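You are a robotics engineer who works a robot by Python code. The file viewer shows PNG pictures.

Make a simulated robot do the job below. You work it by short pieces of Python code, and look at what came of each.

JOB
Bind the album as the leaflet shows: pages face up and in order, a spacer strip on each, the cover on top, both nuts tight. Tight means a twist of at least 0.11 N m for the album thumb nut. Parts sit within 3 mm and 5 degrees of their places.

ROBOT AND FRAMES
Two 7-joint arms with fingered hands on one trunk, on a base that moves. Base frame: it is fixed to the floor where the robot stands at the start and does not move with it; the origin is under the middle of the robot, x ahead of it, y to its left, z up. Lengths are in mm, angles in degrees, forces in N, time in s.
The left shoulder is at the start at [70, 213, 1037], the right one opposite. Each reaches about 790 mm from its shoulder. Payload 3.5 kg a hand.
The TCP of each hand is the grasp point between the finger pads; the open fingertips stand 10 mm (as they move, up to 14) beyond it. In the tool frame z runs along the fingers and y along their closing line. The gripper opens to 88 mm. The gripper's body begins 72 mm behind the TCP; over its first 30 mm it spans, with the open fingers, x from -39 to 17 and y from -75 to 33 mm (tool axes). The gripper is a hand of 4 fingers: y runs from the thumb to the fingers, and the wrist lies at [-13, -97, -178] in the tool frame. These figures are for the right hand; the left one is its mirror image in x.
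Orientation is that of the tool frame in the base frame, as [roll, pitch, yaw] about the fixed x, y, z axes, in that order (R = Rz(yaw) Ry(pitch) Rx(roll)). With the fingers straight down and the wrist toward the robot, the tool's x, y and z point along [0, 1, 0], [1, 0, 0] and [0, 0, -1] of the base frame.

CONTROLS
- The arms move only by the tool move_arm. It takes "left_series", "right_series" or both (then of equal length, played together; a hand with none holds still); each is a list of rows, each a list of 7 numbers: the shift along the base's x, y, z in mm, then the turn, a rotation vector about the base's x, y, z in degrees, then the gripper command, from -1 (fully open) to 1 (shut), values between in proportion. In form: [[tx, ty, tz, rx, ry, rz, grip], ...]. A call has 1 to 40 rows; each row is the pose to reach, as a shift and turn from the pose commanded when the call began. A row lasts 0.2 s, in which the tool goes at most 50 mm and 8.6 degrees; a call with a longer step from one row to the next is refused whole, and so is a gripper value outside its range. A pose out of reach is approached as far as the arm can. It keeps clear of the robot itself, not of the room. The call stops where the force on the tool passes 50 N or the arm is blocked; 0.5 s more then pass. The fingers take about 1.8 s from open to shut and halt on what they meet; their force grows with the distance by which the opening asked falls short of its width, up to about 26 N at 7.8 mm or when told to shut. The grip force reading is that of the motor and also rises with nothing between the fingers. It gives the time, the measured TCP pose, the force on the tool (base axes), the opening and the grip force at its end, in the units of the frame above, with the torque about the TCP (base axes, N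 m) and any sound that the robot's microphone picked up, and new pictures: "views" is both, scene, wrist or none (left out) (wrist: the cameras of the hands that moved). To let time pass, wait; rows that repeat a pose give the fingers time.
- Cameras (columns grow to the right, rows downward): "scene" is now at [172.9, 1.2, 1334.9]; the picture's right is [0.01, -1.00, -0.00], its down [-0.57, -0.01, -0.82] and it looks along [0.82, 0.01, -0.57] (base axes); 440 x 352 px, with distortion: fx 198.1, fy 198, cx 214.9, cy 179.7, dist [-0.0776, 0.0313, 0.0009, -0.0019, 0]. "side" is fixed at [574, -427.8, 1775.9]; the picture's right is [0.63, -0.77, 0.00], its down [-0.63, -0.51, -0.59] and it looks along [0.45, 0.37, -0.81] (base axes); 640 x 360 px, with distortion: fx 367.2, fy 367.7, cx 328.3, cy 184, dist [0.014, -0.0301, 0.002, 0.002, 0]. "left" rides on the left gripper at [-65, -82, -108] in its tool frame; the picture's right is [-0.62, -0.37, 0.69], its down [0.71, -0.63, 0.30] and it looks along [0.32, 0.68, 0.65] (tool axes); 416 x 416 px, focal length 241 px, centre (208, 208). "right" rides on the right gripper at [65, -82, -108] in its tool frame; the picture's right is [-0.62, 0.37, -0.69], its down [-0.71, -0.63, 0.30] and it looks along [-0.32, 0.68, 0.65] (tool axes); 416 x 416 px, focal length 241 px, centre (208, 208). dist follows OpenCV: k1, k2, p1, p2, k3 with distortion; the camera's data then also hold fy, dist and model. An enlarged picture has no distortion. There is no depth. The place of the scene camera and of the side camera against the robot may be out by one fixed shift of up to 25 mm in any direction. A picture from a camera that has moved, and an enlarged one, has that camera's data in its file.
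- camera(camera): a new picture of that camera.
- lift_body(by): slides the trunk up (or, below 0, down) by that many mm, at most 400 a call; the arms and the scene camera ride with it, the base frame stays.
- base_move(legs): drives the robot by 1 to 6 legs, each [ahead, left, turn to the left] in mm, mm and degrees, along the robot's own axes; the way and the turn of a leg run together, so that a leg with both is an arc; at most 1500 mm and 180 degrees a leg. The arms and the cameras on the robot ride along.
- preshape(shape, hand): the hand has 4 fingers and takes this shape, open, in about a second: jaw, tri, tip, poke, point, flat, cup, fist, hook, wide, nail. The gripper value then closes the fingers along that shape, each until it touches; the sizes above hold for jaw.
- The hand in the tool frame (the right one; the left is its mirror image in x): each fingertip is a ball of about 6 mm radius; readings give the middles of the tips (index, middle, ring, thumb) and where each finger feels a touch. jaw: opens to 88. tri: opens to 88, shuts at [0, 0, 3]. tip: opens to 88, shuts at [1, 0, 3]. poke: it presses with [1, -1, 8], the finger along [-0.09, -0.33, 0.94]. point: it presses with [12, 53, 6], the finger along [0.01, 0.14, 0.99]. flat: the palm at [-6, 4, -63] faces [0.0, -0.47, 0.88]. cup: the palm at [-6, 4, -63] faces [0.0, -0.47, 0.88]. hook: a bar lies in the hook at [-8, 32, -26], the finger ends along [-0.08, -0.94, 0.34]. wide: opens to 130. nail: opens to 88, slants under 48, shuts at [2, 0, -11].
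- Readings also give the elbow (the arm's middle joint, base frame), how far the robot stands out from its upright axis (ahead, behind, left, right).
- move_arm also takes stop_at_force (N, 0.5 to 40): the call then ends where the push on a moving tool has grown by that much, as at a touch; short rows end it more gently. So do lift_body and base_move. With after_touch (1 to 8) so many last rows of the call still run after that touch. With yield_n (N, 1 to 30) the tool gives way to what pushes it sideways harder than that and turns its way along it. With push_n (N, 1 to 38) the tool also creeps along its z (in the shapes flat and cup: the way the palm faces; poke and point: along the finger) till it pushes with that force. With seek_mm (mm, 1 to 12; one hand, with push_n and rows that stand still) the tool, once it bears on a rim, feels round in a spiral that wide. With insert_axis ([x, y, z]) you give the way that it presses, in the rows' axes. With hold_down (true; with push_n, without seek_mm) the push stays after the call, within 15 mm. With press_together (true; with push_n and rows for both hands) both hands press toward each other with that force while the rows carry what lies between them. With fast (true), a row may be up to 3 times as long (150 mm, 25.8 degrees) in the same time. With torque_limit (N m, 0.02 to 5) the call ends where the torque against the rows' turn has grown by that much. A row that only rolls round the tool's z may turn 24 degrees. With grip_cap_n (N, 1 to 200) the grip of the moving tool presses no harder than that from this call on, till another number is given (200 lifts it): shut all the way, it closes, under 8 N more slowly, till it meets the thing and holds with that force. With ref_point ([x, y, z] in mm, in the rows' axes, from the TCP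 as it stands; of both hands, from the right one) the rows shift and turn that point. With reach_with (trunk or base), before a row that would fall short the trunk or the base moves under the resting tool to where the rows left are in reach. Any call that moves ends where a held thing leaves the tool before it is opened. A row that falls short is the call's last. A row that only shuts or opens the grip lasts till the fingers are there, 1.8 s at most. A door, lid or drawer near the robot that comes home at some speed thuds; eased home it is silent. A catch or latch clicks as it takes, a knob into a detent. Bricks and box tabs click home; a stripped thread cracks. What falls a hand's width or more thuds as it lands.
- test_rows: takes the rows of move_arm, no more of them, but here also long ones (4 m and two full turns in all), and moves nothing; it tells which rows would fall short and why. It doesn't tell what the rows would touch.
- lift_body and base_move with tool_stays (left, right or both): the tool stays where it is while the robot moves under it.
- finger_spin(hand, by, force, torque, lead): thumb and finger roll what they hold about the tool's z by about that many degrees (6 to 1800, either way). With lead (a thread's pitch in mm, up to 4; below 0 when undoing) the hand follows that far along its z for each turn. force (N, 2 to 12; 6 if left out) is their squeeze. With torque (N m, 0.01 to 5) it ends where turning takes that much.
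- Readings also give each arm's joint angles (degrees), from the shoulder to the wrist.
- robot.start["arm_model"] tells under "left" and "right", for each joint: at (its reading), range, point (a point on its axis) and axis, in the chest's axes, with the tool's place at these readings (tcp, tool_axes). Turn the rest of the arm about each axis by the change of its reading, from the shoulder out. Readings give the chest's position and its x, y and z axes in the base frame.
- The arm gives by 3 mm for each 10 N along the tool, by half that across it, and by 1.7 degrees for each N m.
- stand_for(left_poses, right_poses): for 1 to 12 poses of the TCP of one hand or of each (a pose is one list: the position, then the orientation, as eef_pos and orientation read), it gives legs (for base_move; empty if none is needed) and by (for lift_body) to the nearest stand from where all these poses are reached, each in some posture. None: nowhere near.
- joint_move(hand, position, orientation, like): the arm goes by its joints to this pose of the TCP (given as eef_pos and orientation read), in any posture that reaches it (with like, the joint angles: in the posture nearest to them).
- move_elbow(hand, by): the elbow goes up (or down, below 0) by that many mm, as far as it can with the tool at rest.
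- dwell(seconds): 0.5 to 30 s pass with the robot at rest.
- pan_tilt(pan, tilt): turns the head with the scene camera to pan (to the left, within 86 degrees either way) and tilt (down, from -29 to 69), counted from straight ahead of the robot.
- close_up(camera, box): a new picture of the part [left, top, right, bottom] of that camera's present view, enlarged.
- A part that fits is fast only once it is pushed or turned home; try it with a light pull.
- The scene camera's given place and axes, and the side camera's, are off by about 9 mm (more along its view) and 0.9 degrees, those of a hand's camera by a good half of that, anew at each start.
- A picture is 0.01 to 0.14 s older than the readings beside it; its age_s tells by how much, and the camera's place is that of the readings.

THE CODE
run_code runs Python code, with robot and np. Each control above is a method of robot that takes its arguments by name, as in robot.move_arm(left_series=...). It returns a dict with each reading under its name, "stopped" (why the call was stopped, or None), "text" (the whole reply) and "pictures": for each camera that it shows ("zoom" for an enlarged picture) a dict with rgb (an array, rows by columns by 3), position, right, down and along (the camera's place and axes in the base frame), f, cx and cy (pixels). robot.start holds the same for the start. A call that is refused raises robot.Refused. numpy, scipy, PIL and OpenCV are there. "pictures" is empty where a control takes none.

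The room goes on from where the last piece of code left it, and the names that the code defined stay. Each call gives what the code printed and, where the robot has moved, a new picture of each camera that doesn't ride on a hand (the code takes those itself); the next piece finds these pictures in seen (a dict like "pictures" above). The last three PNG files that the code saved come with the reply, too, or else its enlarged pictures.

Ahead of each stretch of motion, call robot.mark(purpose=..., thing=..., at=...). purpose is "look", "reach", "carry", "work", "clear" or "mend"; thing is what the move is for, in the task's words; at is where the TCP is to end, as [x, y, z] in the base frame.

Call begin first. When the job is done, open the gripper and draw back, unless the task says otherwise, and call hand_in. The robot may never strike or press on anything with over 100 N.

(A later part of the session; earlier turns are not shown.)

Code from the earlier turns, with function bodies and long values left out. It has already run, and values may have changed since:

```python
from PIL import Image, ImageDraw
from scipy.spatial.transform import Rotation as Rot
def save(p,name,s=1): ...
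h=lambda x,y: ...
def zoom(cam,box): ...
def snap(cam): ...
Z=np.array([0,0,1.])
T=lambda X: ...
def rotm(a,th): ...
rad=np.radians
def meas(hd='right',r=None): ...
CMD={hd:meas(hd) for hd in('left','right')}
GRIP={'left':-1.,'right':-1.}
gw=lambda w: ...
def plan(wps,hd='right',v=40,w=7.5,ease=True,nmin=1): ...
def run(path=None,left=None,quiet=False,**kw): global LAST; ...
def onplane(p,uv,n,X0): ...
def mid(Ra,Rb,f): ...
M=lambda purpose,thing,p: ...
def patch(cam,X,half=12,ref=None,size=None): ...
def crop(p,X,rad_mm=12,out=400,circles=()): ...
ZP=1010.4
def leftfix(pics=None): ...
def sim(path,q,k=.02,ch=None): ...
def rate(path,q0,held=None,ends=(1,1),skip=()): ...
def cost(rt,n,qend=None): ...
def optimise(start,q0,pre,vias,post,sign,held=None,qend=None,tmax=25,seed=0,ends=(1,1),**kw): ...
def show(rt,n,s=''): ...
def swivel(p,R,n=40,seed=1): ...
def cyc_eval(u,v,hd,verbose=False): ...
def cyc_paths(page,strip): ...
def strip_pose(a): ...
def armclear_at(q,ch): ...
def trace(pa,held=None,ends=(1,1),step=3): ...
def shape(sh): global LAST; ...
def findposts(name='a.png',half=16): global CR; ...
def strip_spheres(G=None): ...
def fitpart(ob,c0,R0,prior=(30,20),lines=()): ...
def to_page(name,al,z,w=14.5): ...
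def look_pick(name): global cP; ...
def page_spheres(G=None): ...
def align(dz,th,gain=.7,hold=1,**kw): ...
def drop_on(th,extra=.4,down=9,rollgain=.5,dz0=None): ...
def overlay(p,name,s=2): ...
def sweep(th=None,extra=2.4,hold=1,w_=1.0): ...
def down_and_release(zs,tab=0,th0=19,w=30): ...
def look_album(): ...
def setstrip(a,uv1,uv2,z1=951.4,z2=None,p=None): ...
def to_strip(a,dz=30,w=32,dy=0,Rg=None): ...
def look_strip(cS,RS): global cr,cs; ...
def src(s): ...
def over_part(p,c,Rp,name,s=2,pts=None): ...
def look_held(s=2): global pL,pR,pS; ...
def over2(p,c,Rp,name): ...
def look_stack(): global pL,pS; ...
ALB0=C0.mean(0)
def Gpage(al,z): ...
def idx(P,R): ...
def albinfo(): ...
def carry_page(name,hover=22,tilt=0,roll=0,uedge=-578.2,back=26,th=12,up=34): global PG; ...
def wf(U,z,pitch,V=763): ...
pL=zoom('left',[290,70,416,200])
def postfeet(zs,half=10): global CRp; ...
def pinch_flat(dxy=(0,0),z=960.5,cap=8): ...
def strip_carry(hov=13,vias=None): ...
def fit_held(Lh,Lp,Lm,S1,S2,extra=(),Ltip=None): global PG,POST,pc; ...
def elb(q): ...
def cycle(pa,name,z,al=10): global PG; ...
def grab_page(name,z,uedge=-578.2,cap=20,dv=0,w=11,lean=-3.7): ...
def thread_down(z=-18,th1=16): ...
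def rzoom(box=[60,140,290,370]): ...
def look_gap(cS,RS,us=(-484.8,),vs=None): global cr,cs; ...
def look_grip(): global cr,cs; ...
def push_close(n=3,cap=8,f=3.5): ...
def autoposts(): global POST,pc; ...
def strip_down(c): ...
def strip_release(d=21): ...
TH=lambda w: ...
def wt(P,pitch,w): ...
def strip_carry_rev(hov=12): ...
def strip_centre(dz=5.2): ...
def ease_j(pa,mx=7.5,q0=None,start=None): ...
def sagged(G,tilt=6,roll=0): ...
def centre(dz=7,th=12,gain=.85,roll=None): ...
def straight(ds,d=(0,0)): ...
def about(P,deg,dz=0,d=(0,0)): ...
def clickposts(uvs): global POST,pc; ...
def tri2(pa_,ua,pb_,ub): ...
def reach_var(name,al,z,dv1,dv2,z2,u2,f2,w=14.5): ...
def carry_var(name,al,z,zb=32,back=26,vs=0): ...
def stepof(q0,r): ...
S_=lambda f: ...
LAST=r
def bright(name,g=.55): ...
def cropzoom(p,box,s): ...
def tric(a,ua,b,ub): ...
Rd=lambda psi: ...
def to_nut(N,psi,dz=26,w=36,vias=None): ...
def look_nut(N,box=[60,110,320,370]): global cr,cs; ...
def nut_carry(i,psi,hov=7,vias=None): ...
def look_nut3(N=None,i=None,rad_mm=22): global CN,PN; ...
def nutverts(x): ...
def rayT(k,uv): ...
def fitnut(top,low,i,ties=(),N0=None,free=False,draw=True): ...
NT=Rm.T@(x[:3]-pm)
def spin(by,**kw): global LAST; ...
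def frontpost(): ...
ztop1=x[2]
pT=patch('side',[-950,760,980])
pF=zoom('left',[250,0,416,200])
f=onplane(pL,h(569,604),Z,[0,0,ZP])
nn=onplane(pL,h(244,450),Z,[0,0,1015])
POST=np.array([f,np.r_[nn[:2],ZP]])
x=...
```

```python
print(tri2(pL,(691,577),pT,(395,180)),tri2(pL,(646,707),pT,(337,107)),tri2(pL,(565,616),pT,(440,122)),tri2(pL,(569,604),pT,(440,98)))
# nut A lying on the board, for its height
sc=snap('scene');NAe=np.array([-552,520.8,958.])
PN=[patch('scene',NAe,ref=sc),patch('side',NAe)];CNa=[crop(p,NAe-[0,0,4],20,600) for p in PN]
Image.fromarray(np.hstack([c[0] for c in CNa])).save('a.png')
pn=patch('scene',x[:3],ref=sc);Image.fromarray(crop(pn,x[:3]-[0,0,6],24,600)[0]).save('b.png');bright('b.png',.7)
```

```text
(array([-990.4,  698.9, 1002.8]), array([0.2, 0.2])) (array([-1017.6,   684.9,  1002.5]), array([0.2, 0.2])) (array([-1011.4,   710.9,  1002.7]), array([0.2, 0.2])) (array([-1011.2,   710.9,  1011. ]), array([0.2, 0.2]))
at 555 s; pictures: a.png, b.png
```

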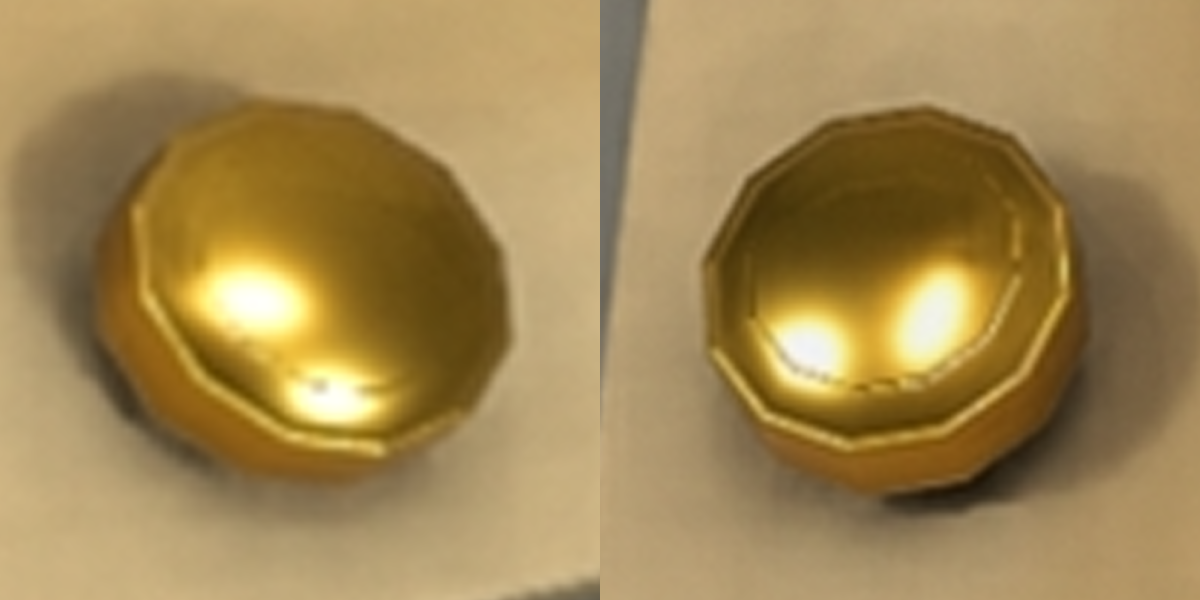

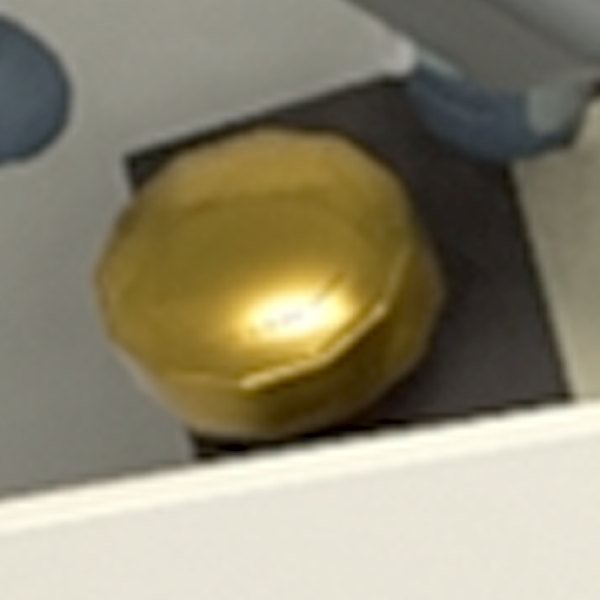

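```python
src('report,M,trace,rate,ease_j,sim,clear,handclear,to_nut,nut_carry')
print(np.round(meas()[0],1),np.round(meas('left')[0],1))
s=robot.camera(camera='scene')['pictures']['scene'];Image.fromarray(s['rgb']).resize((880,704)).save('a.png')
s=robot.camera(camera='side')['pictures']['side'];Image.fromarray(s['rgb']).resize((1280,720)).save('b.png')
s=robot.camera(camera='left')['pictures']['left'];Image.fromarray(s['rgb']).resize((832,832)).save('c.png')
```

```text
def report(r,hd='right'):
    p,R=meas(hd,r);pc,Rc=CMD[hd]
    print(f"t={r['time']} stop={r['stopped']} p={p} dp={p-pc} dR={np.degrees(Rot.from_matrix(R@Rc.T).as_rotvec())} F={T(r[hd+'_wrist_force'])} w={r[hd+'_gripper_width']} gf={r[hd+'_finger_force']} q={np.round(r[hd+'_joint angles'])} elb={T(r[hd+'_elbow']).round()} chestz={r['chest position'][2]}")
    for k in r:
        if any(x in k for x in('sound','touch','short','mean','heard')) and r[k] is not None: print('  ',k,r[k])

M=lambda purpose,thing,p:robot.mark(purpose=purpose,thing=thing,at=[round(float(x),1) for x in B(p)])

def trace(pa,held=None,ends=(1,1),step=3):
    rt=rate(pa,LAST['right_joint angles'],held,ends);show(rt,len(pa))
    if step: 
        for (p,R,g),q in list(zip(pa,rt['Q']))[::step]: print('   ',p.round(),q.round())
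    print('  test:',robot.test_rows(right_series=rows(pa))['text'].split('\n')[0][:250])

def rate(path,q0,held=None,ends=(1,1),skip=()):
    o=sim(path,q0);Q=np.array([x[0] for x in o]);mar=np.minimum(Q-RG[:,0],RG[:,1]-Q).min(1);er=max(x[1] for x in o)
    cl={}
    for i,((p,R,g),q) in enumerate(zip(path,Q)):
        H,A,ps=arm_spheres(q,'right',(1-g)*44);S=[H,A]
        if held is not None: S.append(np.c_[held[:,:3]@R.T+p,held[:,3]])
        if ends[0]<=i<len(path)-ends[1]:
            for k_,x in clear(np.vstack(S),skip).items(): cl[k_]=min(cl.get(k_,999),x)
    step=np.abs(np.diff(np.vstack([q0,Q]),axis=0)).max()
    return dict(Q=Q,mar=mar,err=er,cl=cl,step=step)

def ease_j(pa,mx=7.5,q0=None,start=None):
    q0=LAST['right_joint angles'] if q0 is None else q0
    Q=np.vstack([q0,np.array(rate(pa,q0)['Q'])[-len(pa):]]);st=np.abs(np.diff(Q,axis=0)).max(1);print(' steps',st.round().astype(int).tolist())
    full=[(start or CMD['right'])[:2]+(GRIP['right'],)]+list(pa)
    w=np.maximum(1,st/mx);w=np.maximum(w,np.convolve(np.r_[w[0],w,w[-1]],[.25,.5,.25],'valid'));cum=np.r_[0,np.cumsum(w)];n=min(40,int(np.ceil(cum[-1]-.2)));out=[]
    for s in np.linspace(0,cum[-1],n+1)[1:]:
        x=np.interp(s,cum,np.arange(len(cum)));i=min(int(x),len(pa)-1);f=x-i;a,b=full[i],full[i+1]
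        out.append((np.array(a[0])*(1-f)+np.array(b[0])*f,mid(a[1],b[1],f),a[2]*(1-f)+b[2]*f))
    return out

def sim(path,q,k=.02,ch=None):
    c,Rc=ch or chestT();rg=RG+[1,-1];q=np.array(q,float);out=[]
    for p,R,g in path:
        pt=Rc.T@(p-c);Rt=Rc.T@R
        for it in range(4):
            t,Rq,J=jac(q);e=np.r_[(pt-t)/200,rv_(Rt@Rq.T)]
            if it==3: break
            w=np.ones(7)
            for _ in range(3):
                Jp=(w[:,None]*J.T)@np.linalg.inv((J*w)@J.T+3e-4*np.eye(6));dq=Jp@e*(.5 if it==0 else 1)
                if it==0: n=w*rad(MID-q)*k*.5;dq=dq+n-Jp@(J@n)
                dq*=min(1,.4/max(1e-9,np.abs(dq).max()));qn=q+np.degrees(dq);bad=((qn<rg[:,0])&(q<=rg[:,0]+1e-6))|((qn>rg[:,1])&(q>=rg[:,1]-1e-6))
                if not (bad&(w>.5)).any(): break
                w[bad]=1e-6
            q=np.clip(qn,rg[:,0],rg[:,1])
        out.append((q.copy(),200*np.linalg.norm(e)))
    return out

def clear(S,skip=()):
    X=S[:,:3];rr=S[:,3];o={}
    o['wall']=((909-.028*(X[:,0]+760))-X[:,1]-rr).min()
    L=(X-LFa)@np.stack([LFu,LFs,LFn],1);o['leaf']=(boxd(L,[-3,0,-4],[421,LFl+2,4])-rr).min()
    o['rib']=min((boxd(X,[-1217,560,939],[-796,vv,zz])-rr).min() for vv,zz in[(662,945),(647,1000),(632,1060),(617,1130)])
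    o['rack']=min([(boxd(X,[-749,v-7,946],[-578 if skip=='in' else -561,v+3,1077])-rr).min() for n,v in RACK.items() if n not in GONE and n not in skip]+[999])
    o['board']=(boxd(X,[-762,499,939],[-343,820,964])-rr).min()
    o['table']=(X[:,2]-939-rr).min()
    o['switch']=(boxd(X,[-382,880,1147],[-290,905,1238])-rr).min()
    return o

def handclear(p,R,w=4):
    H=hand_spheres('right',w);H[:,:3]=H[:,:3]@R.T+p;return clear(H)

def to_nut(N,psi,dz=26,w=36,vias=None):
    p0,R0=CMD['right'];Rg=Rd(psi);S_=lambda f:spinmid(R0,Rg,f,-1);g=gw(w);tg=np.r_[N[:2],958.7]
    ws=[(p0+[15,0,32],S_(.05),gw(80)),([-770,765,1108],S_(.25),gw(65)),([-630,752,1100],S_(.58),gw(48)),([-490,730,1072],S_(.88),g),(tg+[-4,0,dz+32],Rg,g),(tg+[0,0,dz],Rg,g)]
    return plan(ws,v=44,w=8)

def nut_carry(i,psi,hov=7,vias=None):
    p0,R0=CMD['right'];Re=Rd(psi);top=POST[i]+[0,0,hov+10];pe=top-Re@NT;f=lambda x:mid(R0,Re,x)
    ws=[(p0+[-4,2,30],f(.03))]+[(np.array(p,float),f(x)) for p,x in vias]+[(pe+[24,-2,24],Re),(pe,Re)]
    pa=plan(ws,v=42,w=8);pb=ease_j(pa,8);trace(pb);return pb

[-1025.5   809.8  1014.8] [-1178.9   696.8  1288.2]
at 555 s; pictures: a.png, b.png, c.png
```

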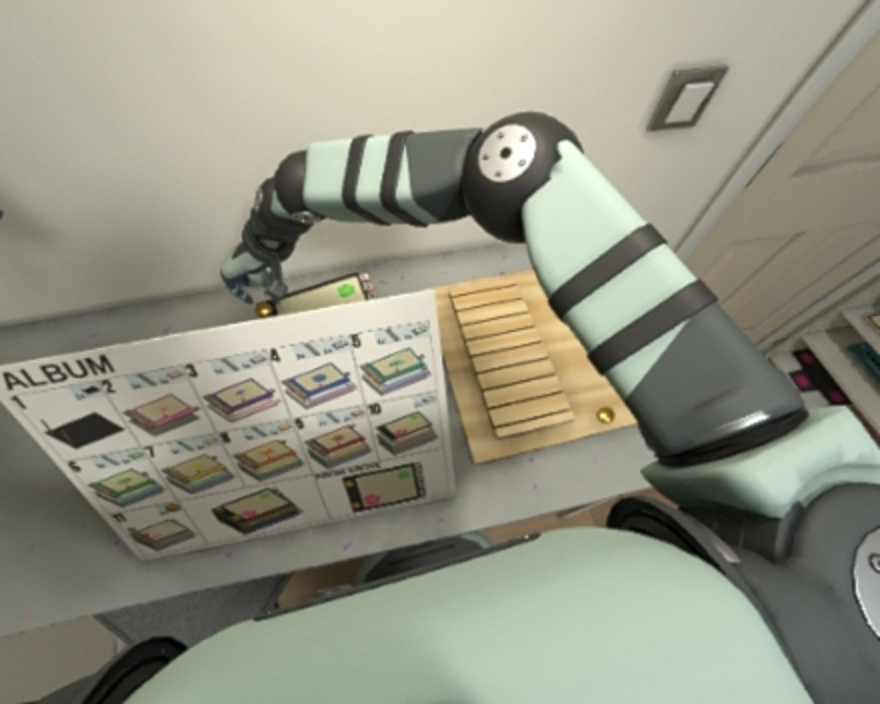

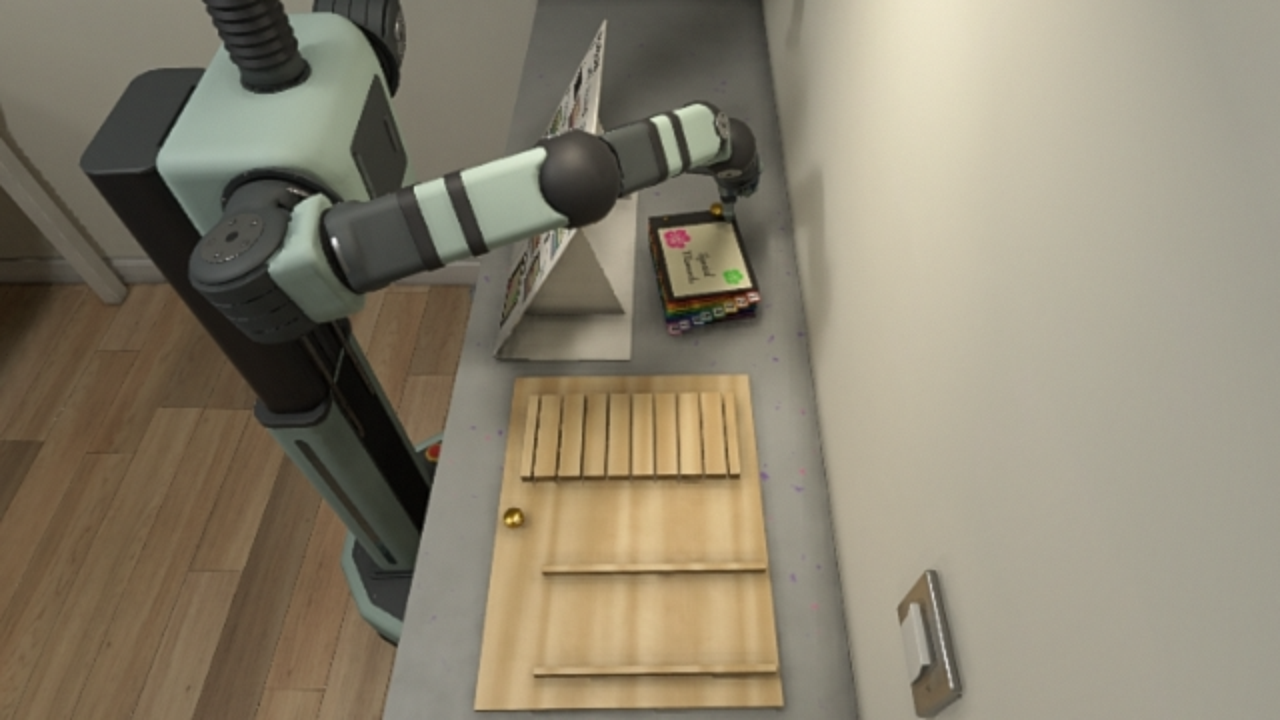

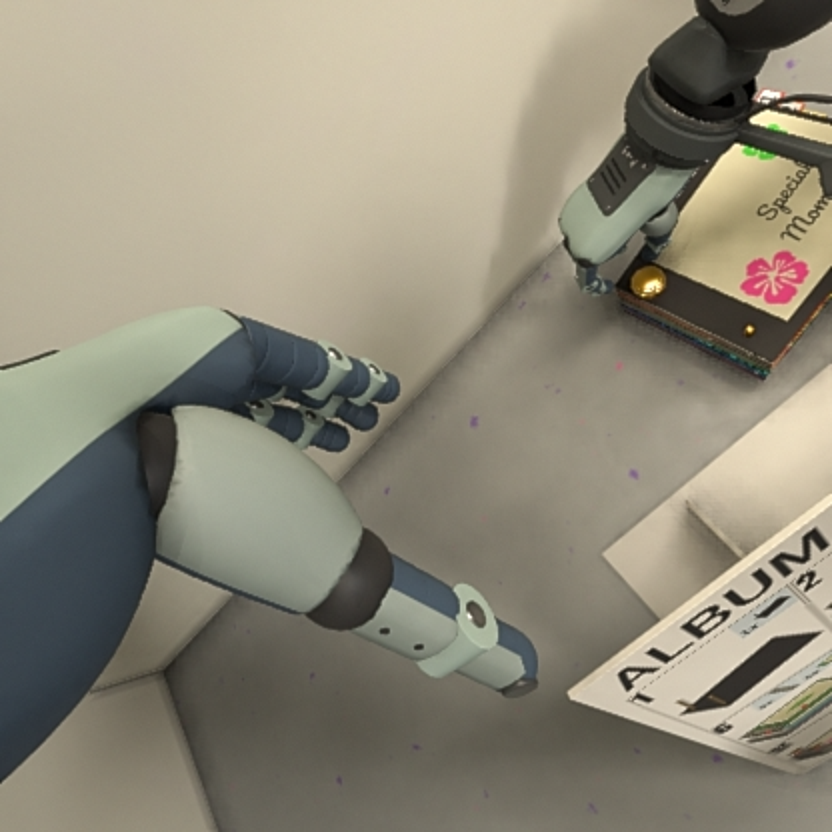

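```python
albinfo();print(ALB0,NT)
print(LAST['text'][:2500])
q0=LAST['right_joint angles']
def scan(P,psis,q0=q0,z=1014.5):
    for psi in psis:
        R=Rd(psi);p=np.r_[P[:2],z]-R@[.3,-1.8,0]
        pa=plan([(p,R,gw(36))],v=20,w=4);rt=rate(pa,q0,ends=(len(pa)-1,0))
        print(psi,'err %.1f mar %.0f'%(rt['err'],rt['mar'][-1]),rt['Q'][-1].round(),{k:round(v) for k,v in rt['cl'].items() if v<60})
print('rear');scan(POST[1],[20,10,0,-10,-20,-30,-40,-50])
print('front');scan(POST[0],[50,40,30,20,10,0,-10])
```

```text
yaw 9.3 shift [-28.57 -12.25] 31.1 [[-1011.23   711.03  1010.4 ]
 [-1024.2    790.26  1010.4 ]]
[-916.12  774.85  942.3 ] [-0.97 -0.12  0.47]
time: 554.9
left_eef_pos: [1350.2, 228.6, 1288.2]
left_orientation: [-162.1, 4.6, 38.7]
left_wrist_force: [0.9, 0.1, 0.5]
left_mean force: [-0.19, -0.03, 0.1]
left_ft_torque: [0.0, 0.0, 0.0]
left_gripper_width: 87.5
left_finger_force: 0.0
left_shape: jaw
left_fingertips: [[-5.5, 48.8, 1.8], [9.3, 50.1, 2.6], [23.0, 50.1, 0.1], [-0.2, -50.4, 0.7]]
left_joint angles: [170.7, 30.3, 16.6, 96.4, 47.7, -49.4, -40.1]
left_elbow: [1180.4, 499.6, 1518.4]
right_eef_pos: [1306.0, 43.3, 1014.8]
right_orientation: [-179.9, 0.2, 108.4]
right_wrist_force: [0.6, 0.3, -0.2]
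right_mean force: [-0.96, -0.36, -0.2]
right_ft_torque: [-0.02, -0.02, 0.02]
right_gripper_width: 24.8
right_finger_force: 0.1
right_shape: tip
right_fingertips: [[4.4, 18.8, 3.7], [-6.5, -2.2, -43.5], [-21.3, -6.1, -48.7], [-3.9, -19.5, 2.4]]
right_joint angles: [102.7, -8.0, 55.9, 59.7, 24.5, -19.7, -69.2]
right_elbow: [949.1, 0.2, 1313.6]
trunk travel left (down, up): [-831.0, 9.0]
robot x, y, heading: [818.5, 364.9, -47.8]
stands out: [607.0, 265.0, 429.0, 271.0]
chest position: [826.5, 362.4, 1267.2]
chest axes: [[0.6687, -0.7436, -0.0033], [0.7436, 0.6687, -0.0014], [0.0033, -0.0015, 1.0]]
head pan, tilt: [-15.0, 61.9]
fingers rolled: 712.0
strokes: 19
stopped: it turns too hard, or the strokes slip, at about 0.03 N m
rear
20 err 0.0 mar 4 [ 95. -19.  40.  30.   4. -63. -90.] {'wall': 37, 'leaf': -4}
10 err 0.0 mar 9 [100. -14.  45.  44.   9. -50. -86.] {'wall': 52, 'leaf': 20}
0 err 0.0 mar 13 [102. -10.  49.  53.  14. -38. -82.] {'leaf': 30}
-10 err 0.0 mar 15 [103.  -8.  53.  60.  18. -28. -76.] {'leaf': 34}
-20 err 0.0 mar 17 [104.  -6.  56.  65.  24. -18. -69.] {'leaf': 35, 'rib': 59}
-30 err 0.0 mar 17 [105.  -6.  57.  69.  27. -10. -60.] {'leaf': 32, 'rib': 49}
-40 err 0.0 mar 16 [106.  -7.  58.  71.  31.  -3. -50.] {'leaf': 29, 'rib': 42}
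-50 err 0.0 mar 14 [106.  -9.  59.  72.  37.   3. -40.] {'leaf': 24, 'rib': 39}
front
50 err 0.0 mar 6 [ 103.  -17.   38.   50.   -5.  -69. -104.] {'leaf': 25, 'rib': 36}
40 err 0.0 mar 10 [ 106.  -13.   41.   58.   -0.  -59. -100.] {'leaf': 34, 'rib': 39}
30 err 0.0 mar 14 [107.  -9.  45.  66.   4. -49. -96.] {'leaf': 38, 'rib': 42}
20 err 0.0 mar 17 [108.  -6.  48.  72.   8. -39. -91.] {'leaf': 38, 'rib': 46}
10 err 0.0 mar 20 [109.  -3.  51.  78.  12. -30. -85.] {'leaf': 36, 'rib': 28}
0 err 0.0 mar 22 [109.  -1.  54.  83.  16. -20. -78.] {'leaf': 30, 'rib': 11}
-10 err 0.0 mar 23 [109.   0.  56.  87.  20. -11. -70.] {'leaf': 20, 'rib': -3}
at 555 s; pictures: none, as the robot has not moved
```

```python
p0,R0=CMD['right'];Re=Rd(6);NTt=np.array([.3,-1.0,0])
pe=np.r_[POST[1,:2],1016.3]-Re@NTt
pa=plan([(p0+[0,-3,8],mid(R0,Re,.15),gw(38)),(pe+[0,3,8],mid(R0,Re,.85),gw(38)),(pe,Re,gw(38))],v=8,w=6)
trace(pa,step=0)
M('mend','thumb nut',pe)
r=run(pa)
print(r['right_fingertips'])
look_nut3(N=np.r_[POST[1,:2],1013.8],i=1,rad_mm=34)
```

```text
7 rows; margin 11.0 err 0 step 5 {'wall': 60, 'leaf': 31, 'rib': 80, 'rack': 999, 'board': 227, 'table': 71, 'switch': 384} end q [101. -12.  48.  48.  12. -45. -85.]
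  test: every row is in reach
t=556.6 stop=None p=[-1027.41   789.92  1016.8 ] dp=[-2.19 -0.53  0.5 ] dR=[-0.08 -0.21 -0.09] F=[ 0.18  1.29 -0.9 ] w=34.1 gf=0.2 q=[101. -12.  49.  49.  14. -44. -87.] elb=[-743.  609. 1303.] chestz=1267.2
[[0.0, 24.8, 4.5], [-7.4, -2.7, -39.9], [-20.5, -6.1, -47.2], [-0.4, -25.1, 2.8]]
at 557 s; pictures: scene, side, a.png, b.png, c.png
```

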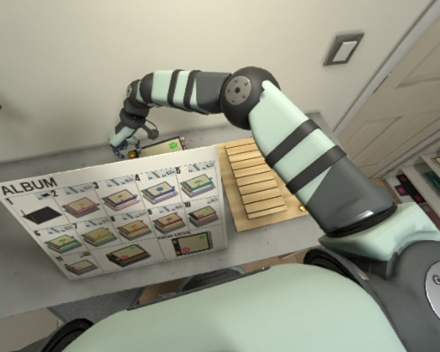

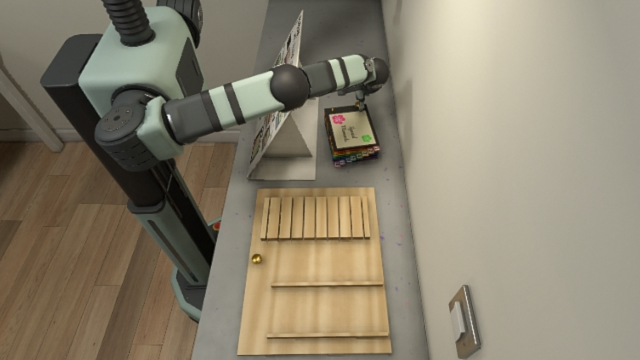

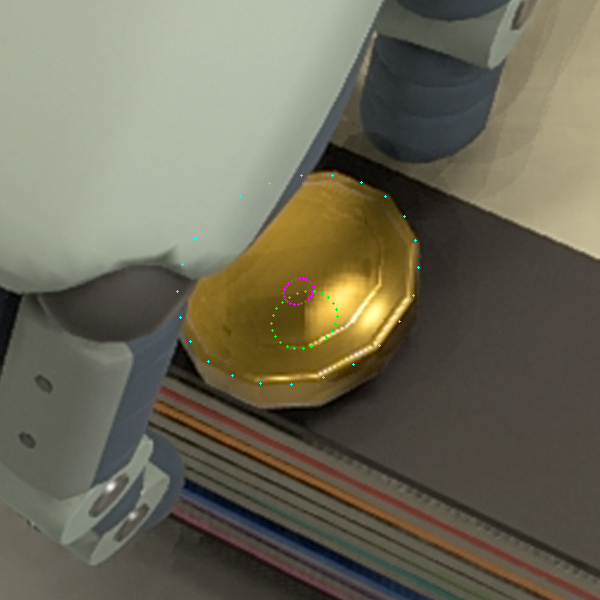

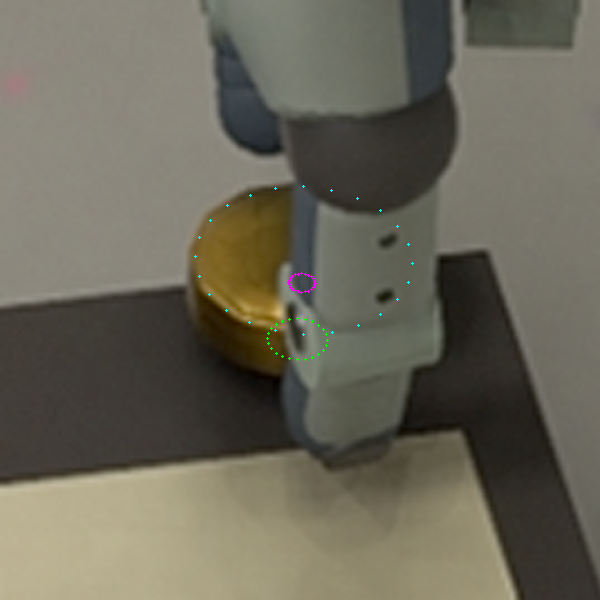

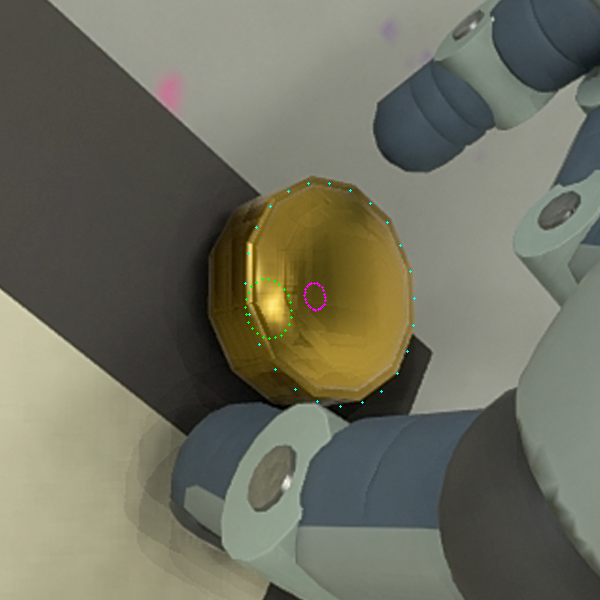

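```python
p0,R0=CMD['right'];pm,Rm=meas();N=np.r_[POST[1,:2],1013.8];print(Rm.T@(N-pm))
pe=p0+[2,.2,-1.8]
M('reach','thumb nut',pe)
r=run([(pe,R0,gw(32)),(pe,R0,gw(30)),(pe,R0,1)],grip_cap_n=18)
print(r['right_fingertips'],r['right_ft_torque'],[l for l in r['text'].split('\n') if 'touch' in l])
look_nut3(N=N,i=1,rad_mm=26)
```

```text
[-0.01 -3.22  3.01]
t=558.4 stop=None p=[-1022.76   790.31  1014.2 ] dp=[ 0.46 -0.34 -0.3 ] dR=[-0.18 -0.22 -0.19] F=[ 0.73 -1.14 -0.6 ] w=20.8 gf=17.9 q=[101. -11.  49.  50.  14. -44. -87.] elb=[-741.  609. 1302.] chestz=1267.2
   left_mean force [-0.07, 0.11, -0.11]
   right_mean force [-0.32, -0.23, -0.03]
   right_touch [[1.4, 12.5, 3.3], None, None, [-1.5, -10.4, 2.2]]
[[1.3, 16.0, 3.4], [-7.1, -3.3, -44.6], [-21.8, -6.2, -49.9], [-1.1, -14.2, 1.4]] [-0.02, 0.0, 0.02] ['right_touch: [[1.4, 12.5, 3.3], -, -, [-1.5, -10.4, 2.2]]']
at 558 s; pictures: scene, side, a.png, b.png, c.png
```

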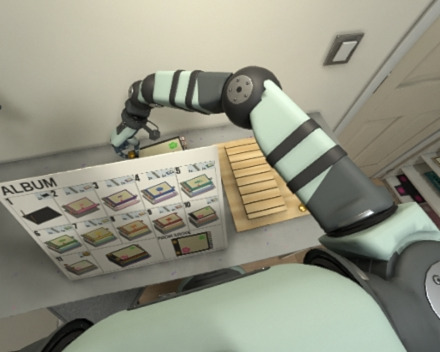

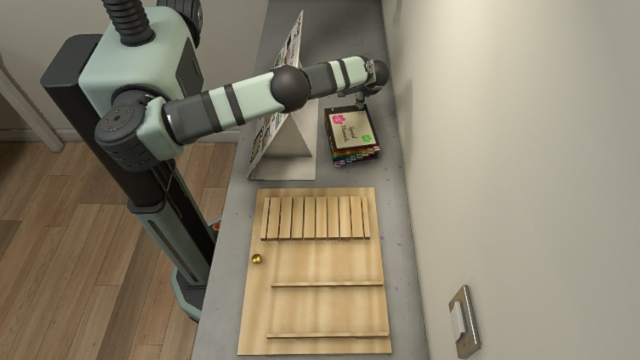

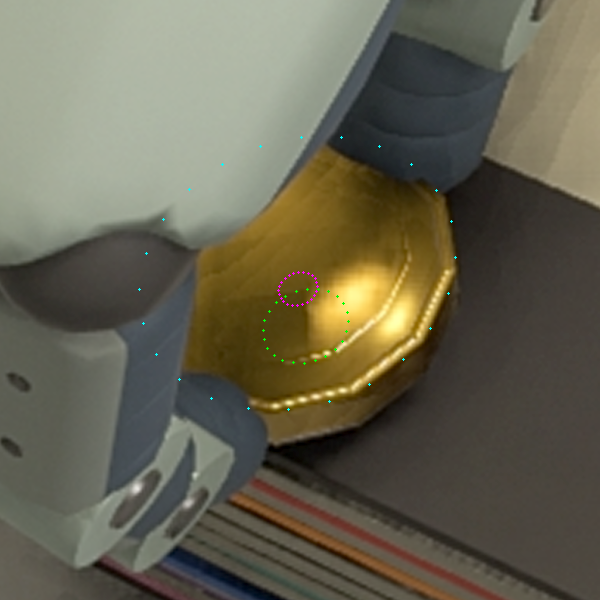

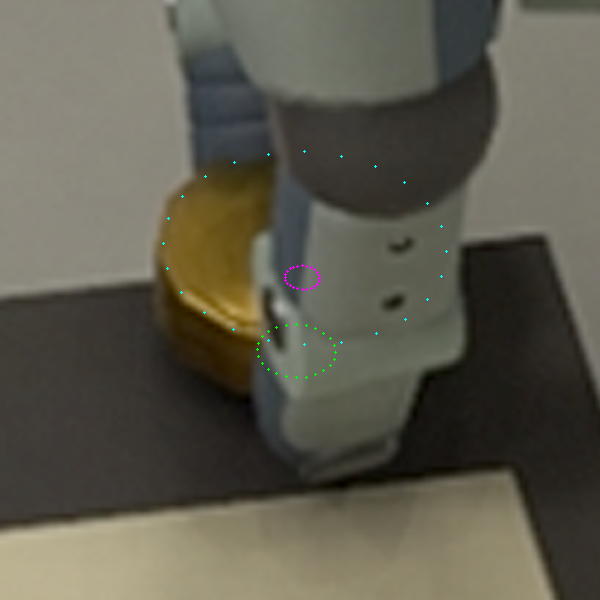

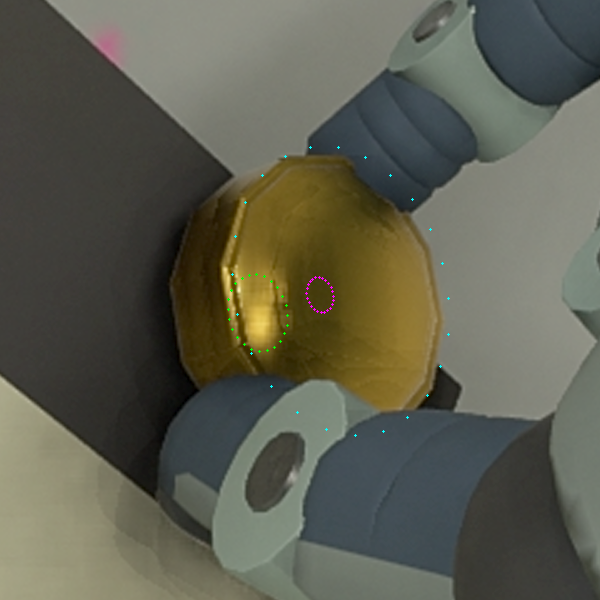

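```python
def twist(deg,step=3,lim=.16,c=(0,1.,0),dz=0,**kw):
    p0,R0=CMD['right'];c=np.array(c,float);C=p0+R0@c;n=int(np.ceil(abs(deg)/step));pa=[]
    for k in range(1,n+1):
        R=rotm(Z,rad(deg*k/n))@R0;pa.append((C-R@c+[0,0,dz*k/n],R,GRIP['right']))
    Ra=meas()[1];r=run(pa,torque_limit=lim,**kw);Rb=meas()[1]
    print(' turned',np.degrees(Rot.from_matrix(Rb@Ra.T).as_rotvec()).round(1),'torque',r['right_ft_torque'],r['right_fingertips']);return r
M('work','thumb nut',CMD['right'][0])
r=twist(-48)
o=frontpost()
look_nut3(N=N,i=1,rad_mm=26)
```

```text
t=562.0 stop=None p=[-1025.76   788.    1014.3 ] dp=[-2.28 -1.87 -0.2 ] dR=[-0.14 -0.01 -0.29] F=[ 1.02 -1.12  0.3 ] w=19.9 gf=18.3 q=[104.  -7.  61.  72.  35.   0. -49.] elb=[-720.  615. 1332.] chestz=1270.7
   right_touch [[0.7, 12.8, 3.0], None, None, [0.4, -11.0, 2.1]]
 turned [  0.1   0.1 -48.1] torque [0.01, -0.03, 0.03] [[0.0, 16.0, 2.0], [-7.0, -1.5, -48.8], [-20.4, -2.8, -55.1], [-0.1, -13.9, 1.4]]
 front post moved [-1.1  -0.12  0.  ] area 4198
at 562 s; pictures: scene, side, a.png, b.png, c.png
```

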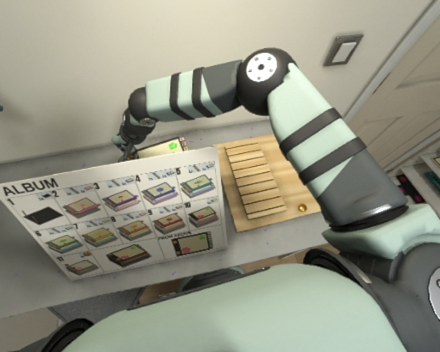

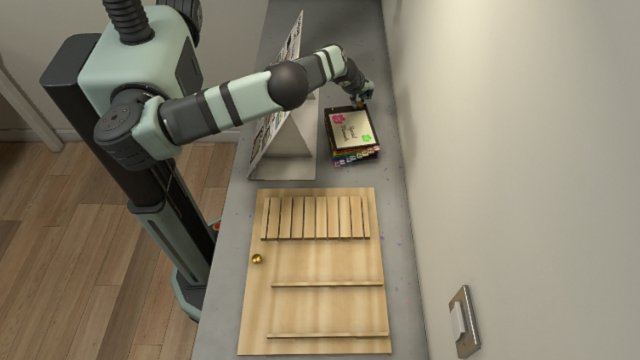

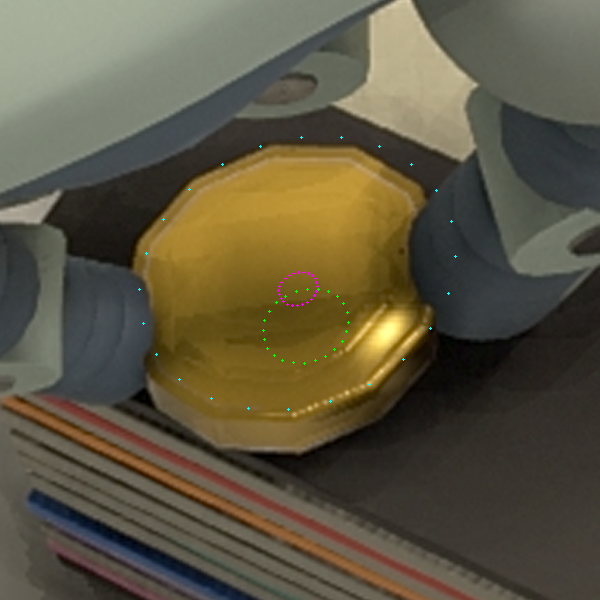

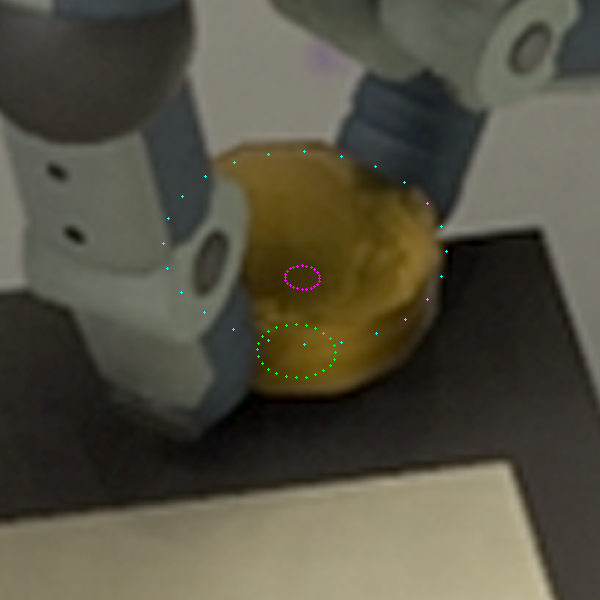

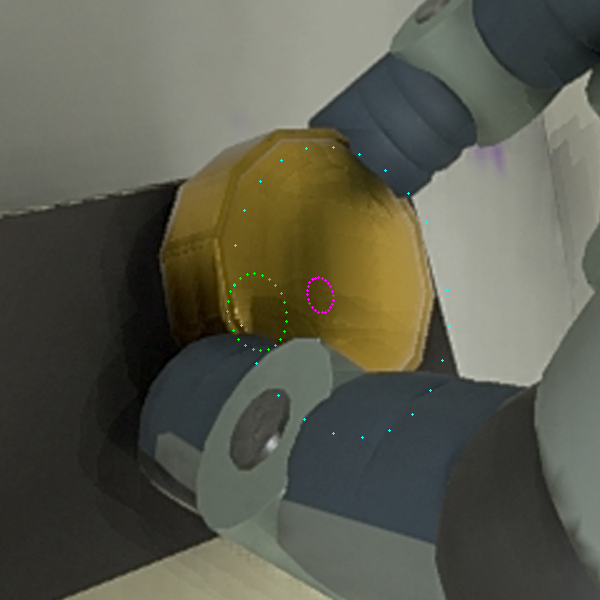

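```python
POST[0]=o;POST[1,:2]+=[-1,-.3]
r=spin(360,force=4,lead=.6)
print(r['right_fingertips'],r['right_ft_torque'])
o=frontpost()
N=np.r_[POST[1,:2],1013.0]
look_nut3(N=N,i=1,rad_mm=26)
```

```text
t=582.5 stop=None p=[-1024.12   788.71  1014.8 ] dp=[0. 0. 0.] dR=[0. 0. 0.] F=[-0.08  0.06  0.4 ] w=28.8 gf=0.0 q=[104.  -7.  61.  73.  35.   0. -49.] elb=[-720.  615. 1332.] chestz=1270.7
['time: 582.5', 'right_ft_torque: [0.02, 0.01, -0.03]', 'right_gripper_width: 28.8', 'right_finger_force: 0.0', 'right_shape: tip', 'right_fingertips: [[3.6, 19.6, 3.5], [-6.1, -2.3, -42.2], [-21.0, -4.1, -49.9], [-3.0, -17.9, 1.9]]', 'fingers rolled: 358.0', 'strokes: 10']
[[3.6, 19.6, 3.5], [-6.1, -2.3, -42.2], [-21.0, -4.1, -49.9], [-3.0, -17.9, 1.9]] [0.02, 0.01, -0.03]
 front post moved [-1.77 -1.55  0.  ] area 111826
at 582 s; pictures: scene, side, a.png, b.png, c.png
```

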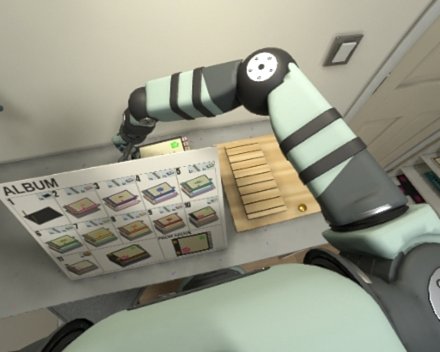

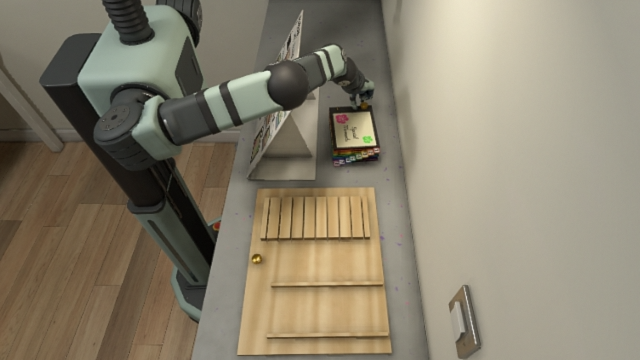

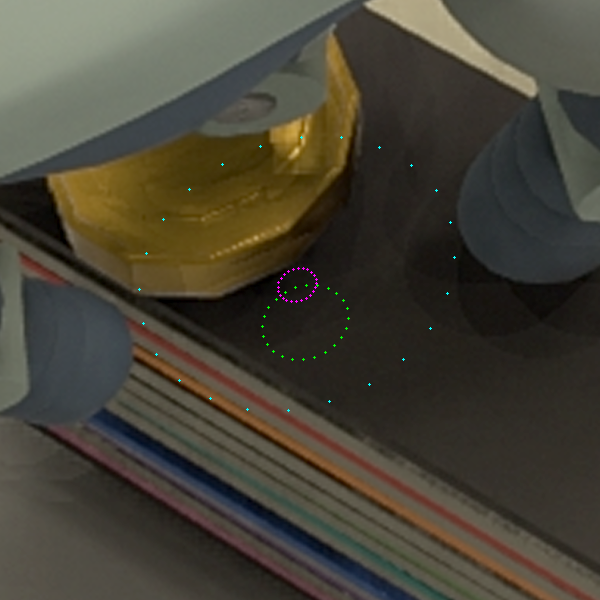

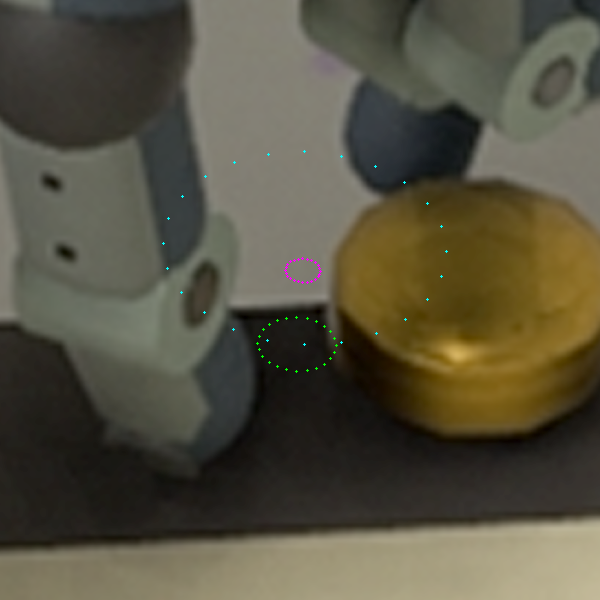

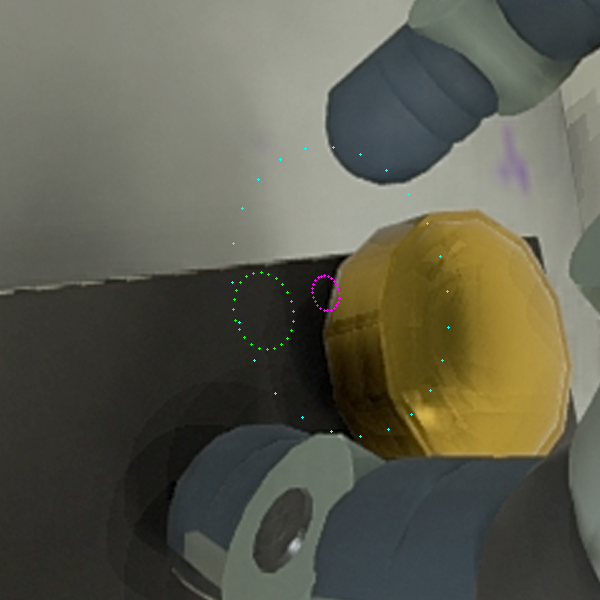

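```python
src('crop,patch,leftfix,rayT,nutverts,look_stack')
pl=patch('left',[-1015,765,1005]);pl['fix']=leftfix()
CL=crop(pl,np.array([-1015,765,1005.]),70,900);Image.fromarray(CL[0]).save('a.png');bright('a.png',.75)
ps=patch('side',[-950,775,1005]);CS=crop(ps,np.array([-950,775,1005.]),120,900);Image.fromarray(CS[0]).save('b.png');bright('b.png',.75)
```

```text
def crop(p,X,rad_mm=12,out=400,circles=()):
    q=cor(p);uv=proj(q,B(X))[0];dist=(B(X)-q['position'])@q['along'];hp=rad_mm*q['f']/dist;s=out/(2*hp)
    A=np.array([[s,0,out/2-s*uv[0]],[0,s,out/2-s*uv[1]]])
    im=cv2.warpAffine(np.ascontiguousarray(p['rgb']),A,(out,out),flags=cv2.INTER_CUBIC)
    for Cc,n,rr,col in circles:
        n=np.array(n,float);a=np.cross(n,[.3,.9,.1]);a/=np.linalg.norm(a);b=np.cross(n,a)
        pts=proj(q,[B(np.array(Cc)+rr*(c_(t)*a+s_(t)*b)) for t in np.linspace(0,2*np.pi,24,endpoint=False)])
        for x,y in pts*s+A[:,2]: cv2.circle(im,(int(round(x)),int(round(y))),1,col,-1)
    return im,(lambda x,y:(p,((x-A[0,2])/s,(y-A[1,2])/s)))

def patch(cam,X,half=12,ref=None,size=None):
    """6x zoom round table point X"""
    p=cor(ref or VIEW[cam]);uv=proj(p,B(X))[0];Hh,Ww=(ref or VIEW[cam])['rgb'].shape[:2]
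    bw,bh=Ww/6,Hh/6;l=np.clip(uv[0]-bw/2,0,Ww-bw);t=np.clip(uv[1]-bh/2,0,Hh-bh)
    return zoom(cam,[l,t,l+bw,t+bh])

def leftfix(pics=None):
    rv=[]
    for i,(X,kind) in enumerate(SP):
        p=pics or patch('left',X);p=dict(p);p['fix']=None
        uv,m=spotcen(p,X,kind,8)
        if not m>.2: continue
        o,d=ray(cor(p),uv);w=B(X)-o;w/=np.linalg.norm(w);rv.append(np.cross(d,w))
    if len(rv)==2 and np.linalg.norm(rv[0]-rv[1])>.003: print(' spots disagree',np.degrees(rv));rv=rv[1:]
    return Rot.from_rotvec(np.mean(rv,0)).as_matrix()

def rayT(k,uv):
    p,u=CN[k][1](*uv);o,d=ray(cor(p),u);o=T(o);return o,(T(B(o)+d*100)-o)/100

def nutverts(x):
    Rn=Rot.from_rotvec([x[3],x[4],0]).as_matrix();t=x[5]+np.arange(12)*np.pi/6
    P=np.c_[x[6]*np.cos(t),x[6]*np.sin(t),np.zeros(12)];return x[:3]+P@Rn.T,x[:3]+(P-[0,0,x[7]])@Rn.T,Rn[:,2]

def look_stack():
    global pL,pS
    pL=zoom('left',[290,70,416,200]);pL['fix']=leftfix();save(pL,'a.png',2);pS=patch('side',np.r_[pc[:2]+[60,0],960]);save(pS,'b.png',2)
at 582 s; pictures: a.png, b.png
```

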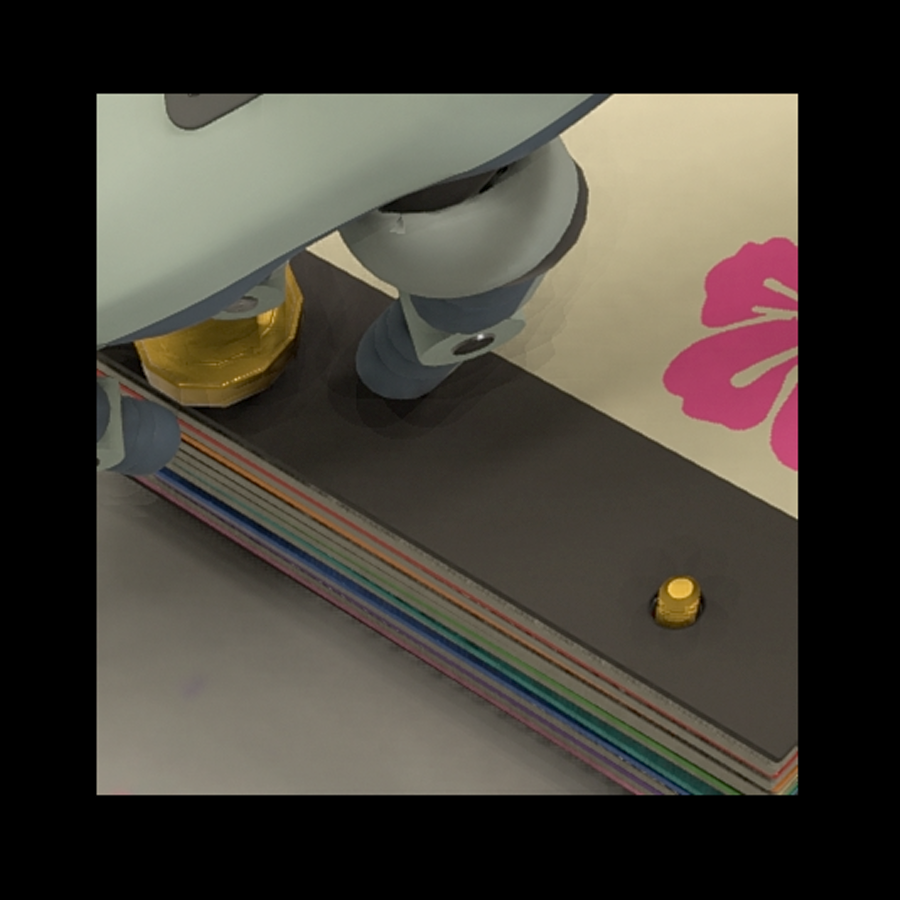

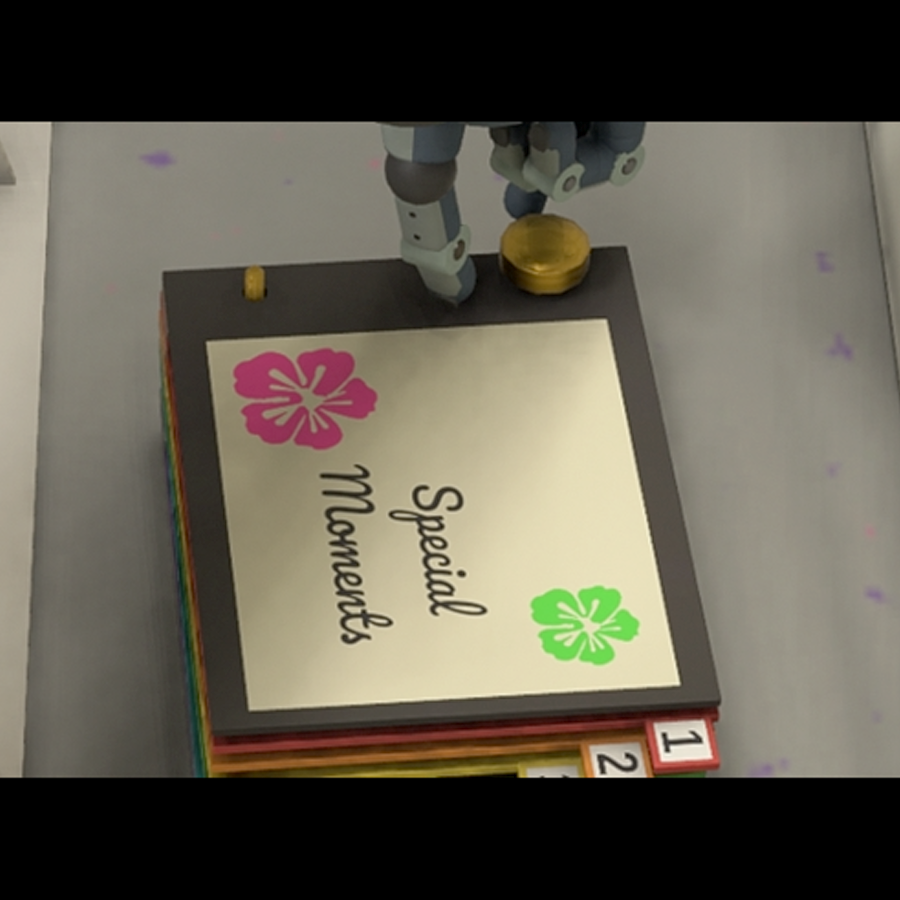

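```python
POST[0]=onplane(*CL[1](680,588),Z,[0,0,ZP]);POST[0]=frontpost()
g=onplane(*CS[1](545,247),Z,[0,0,1013]);print(POST[0],g,np.linalg.norm(g[:2]-POST[0,:2]))
POST[1,:2]=g[:2];N=g
look_nut3(N=N,i=1,rad_mm=22)
```

```text
front post moved [ 0.03 -0.04  0.  ] area 4036
[-1014.54   724.84  1010.4 ] [-1019.85   804.48  1013.  ] 79.81650506011545
at 582 s; pictures: a.png, b.png, c.png
```

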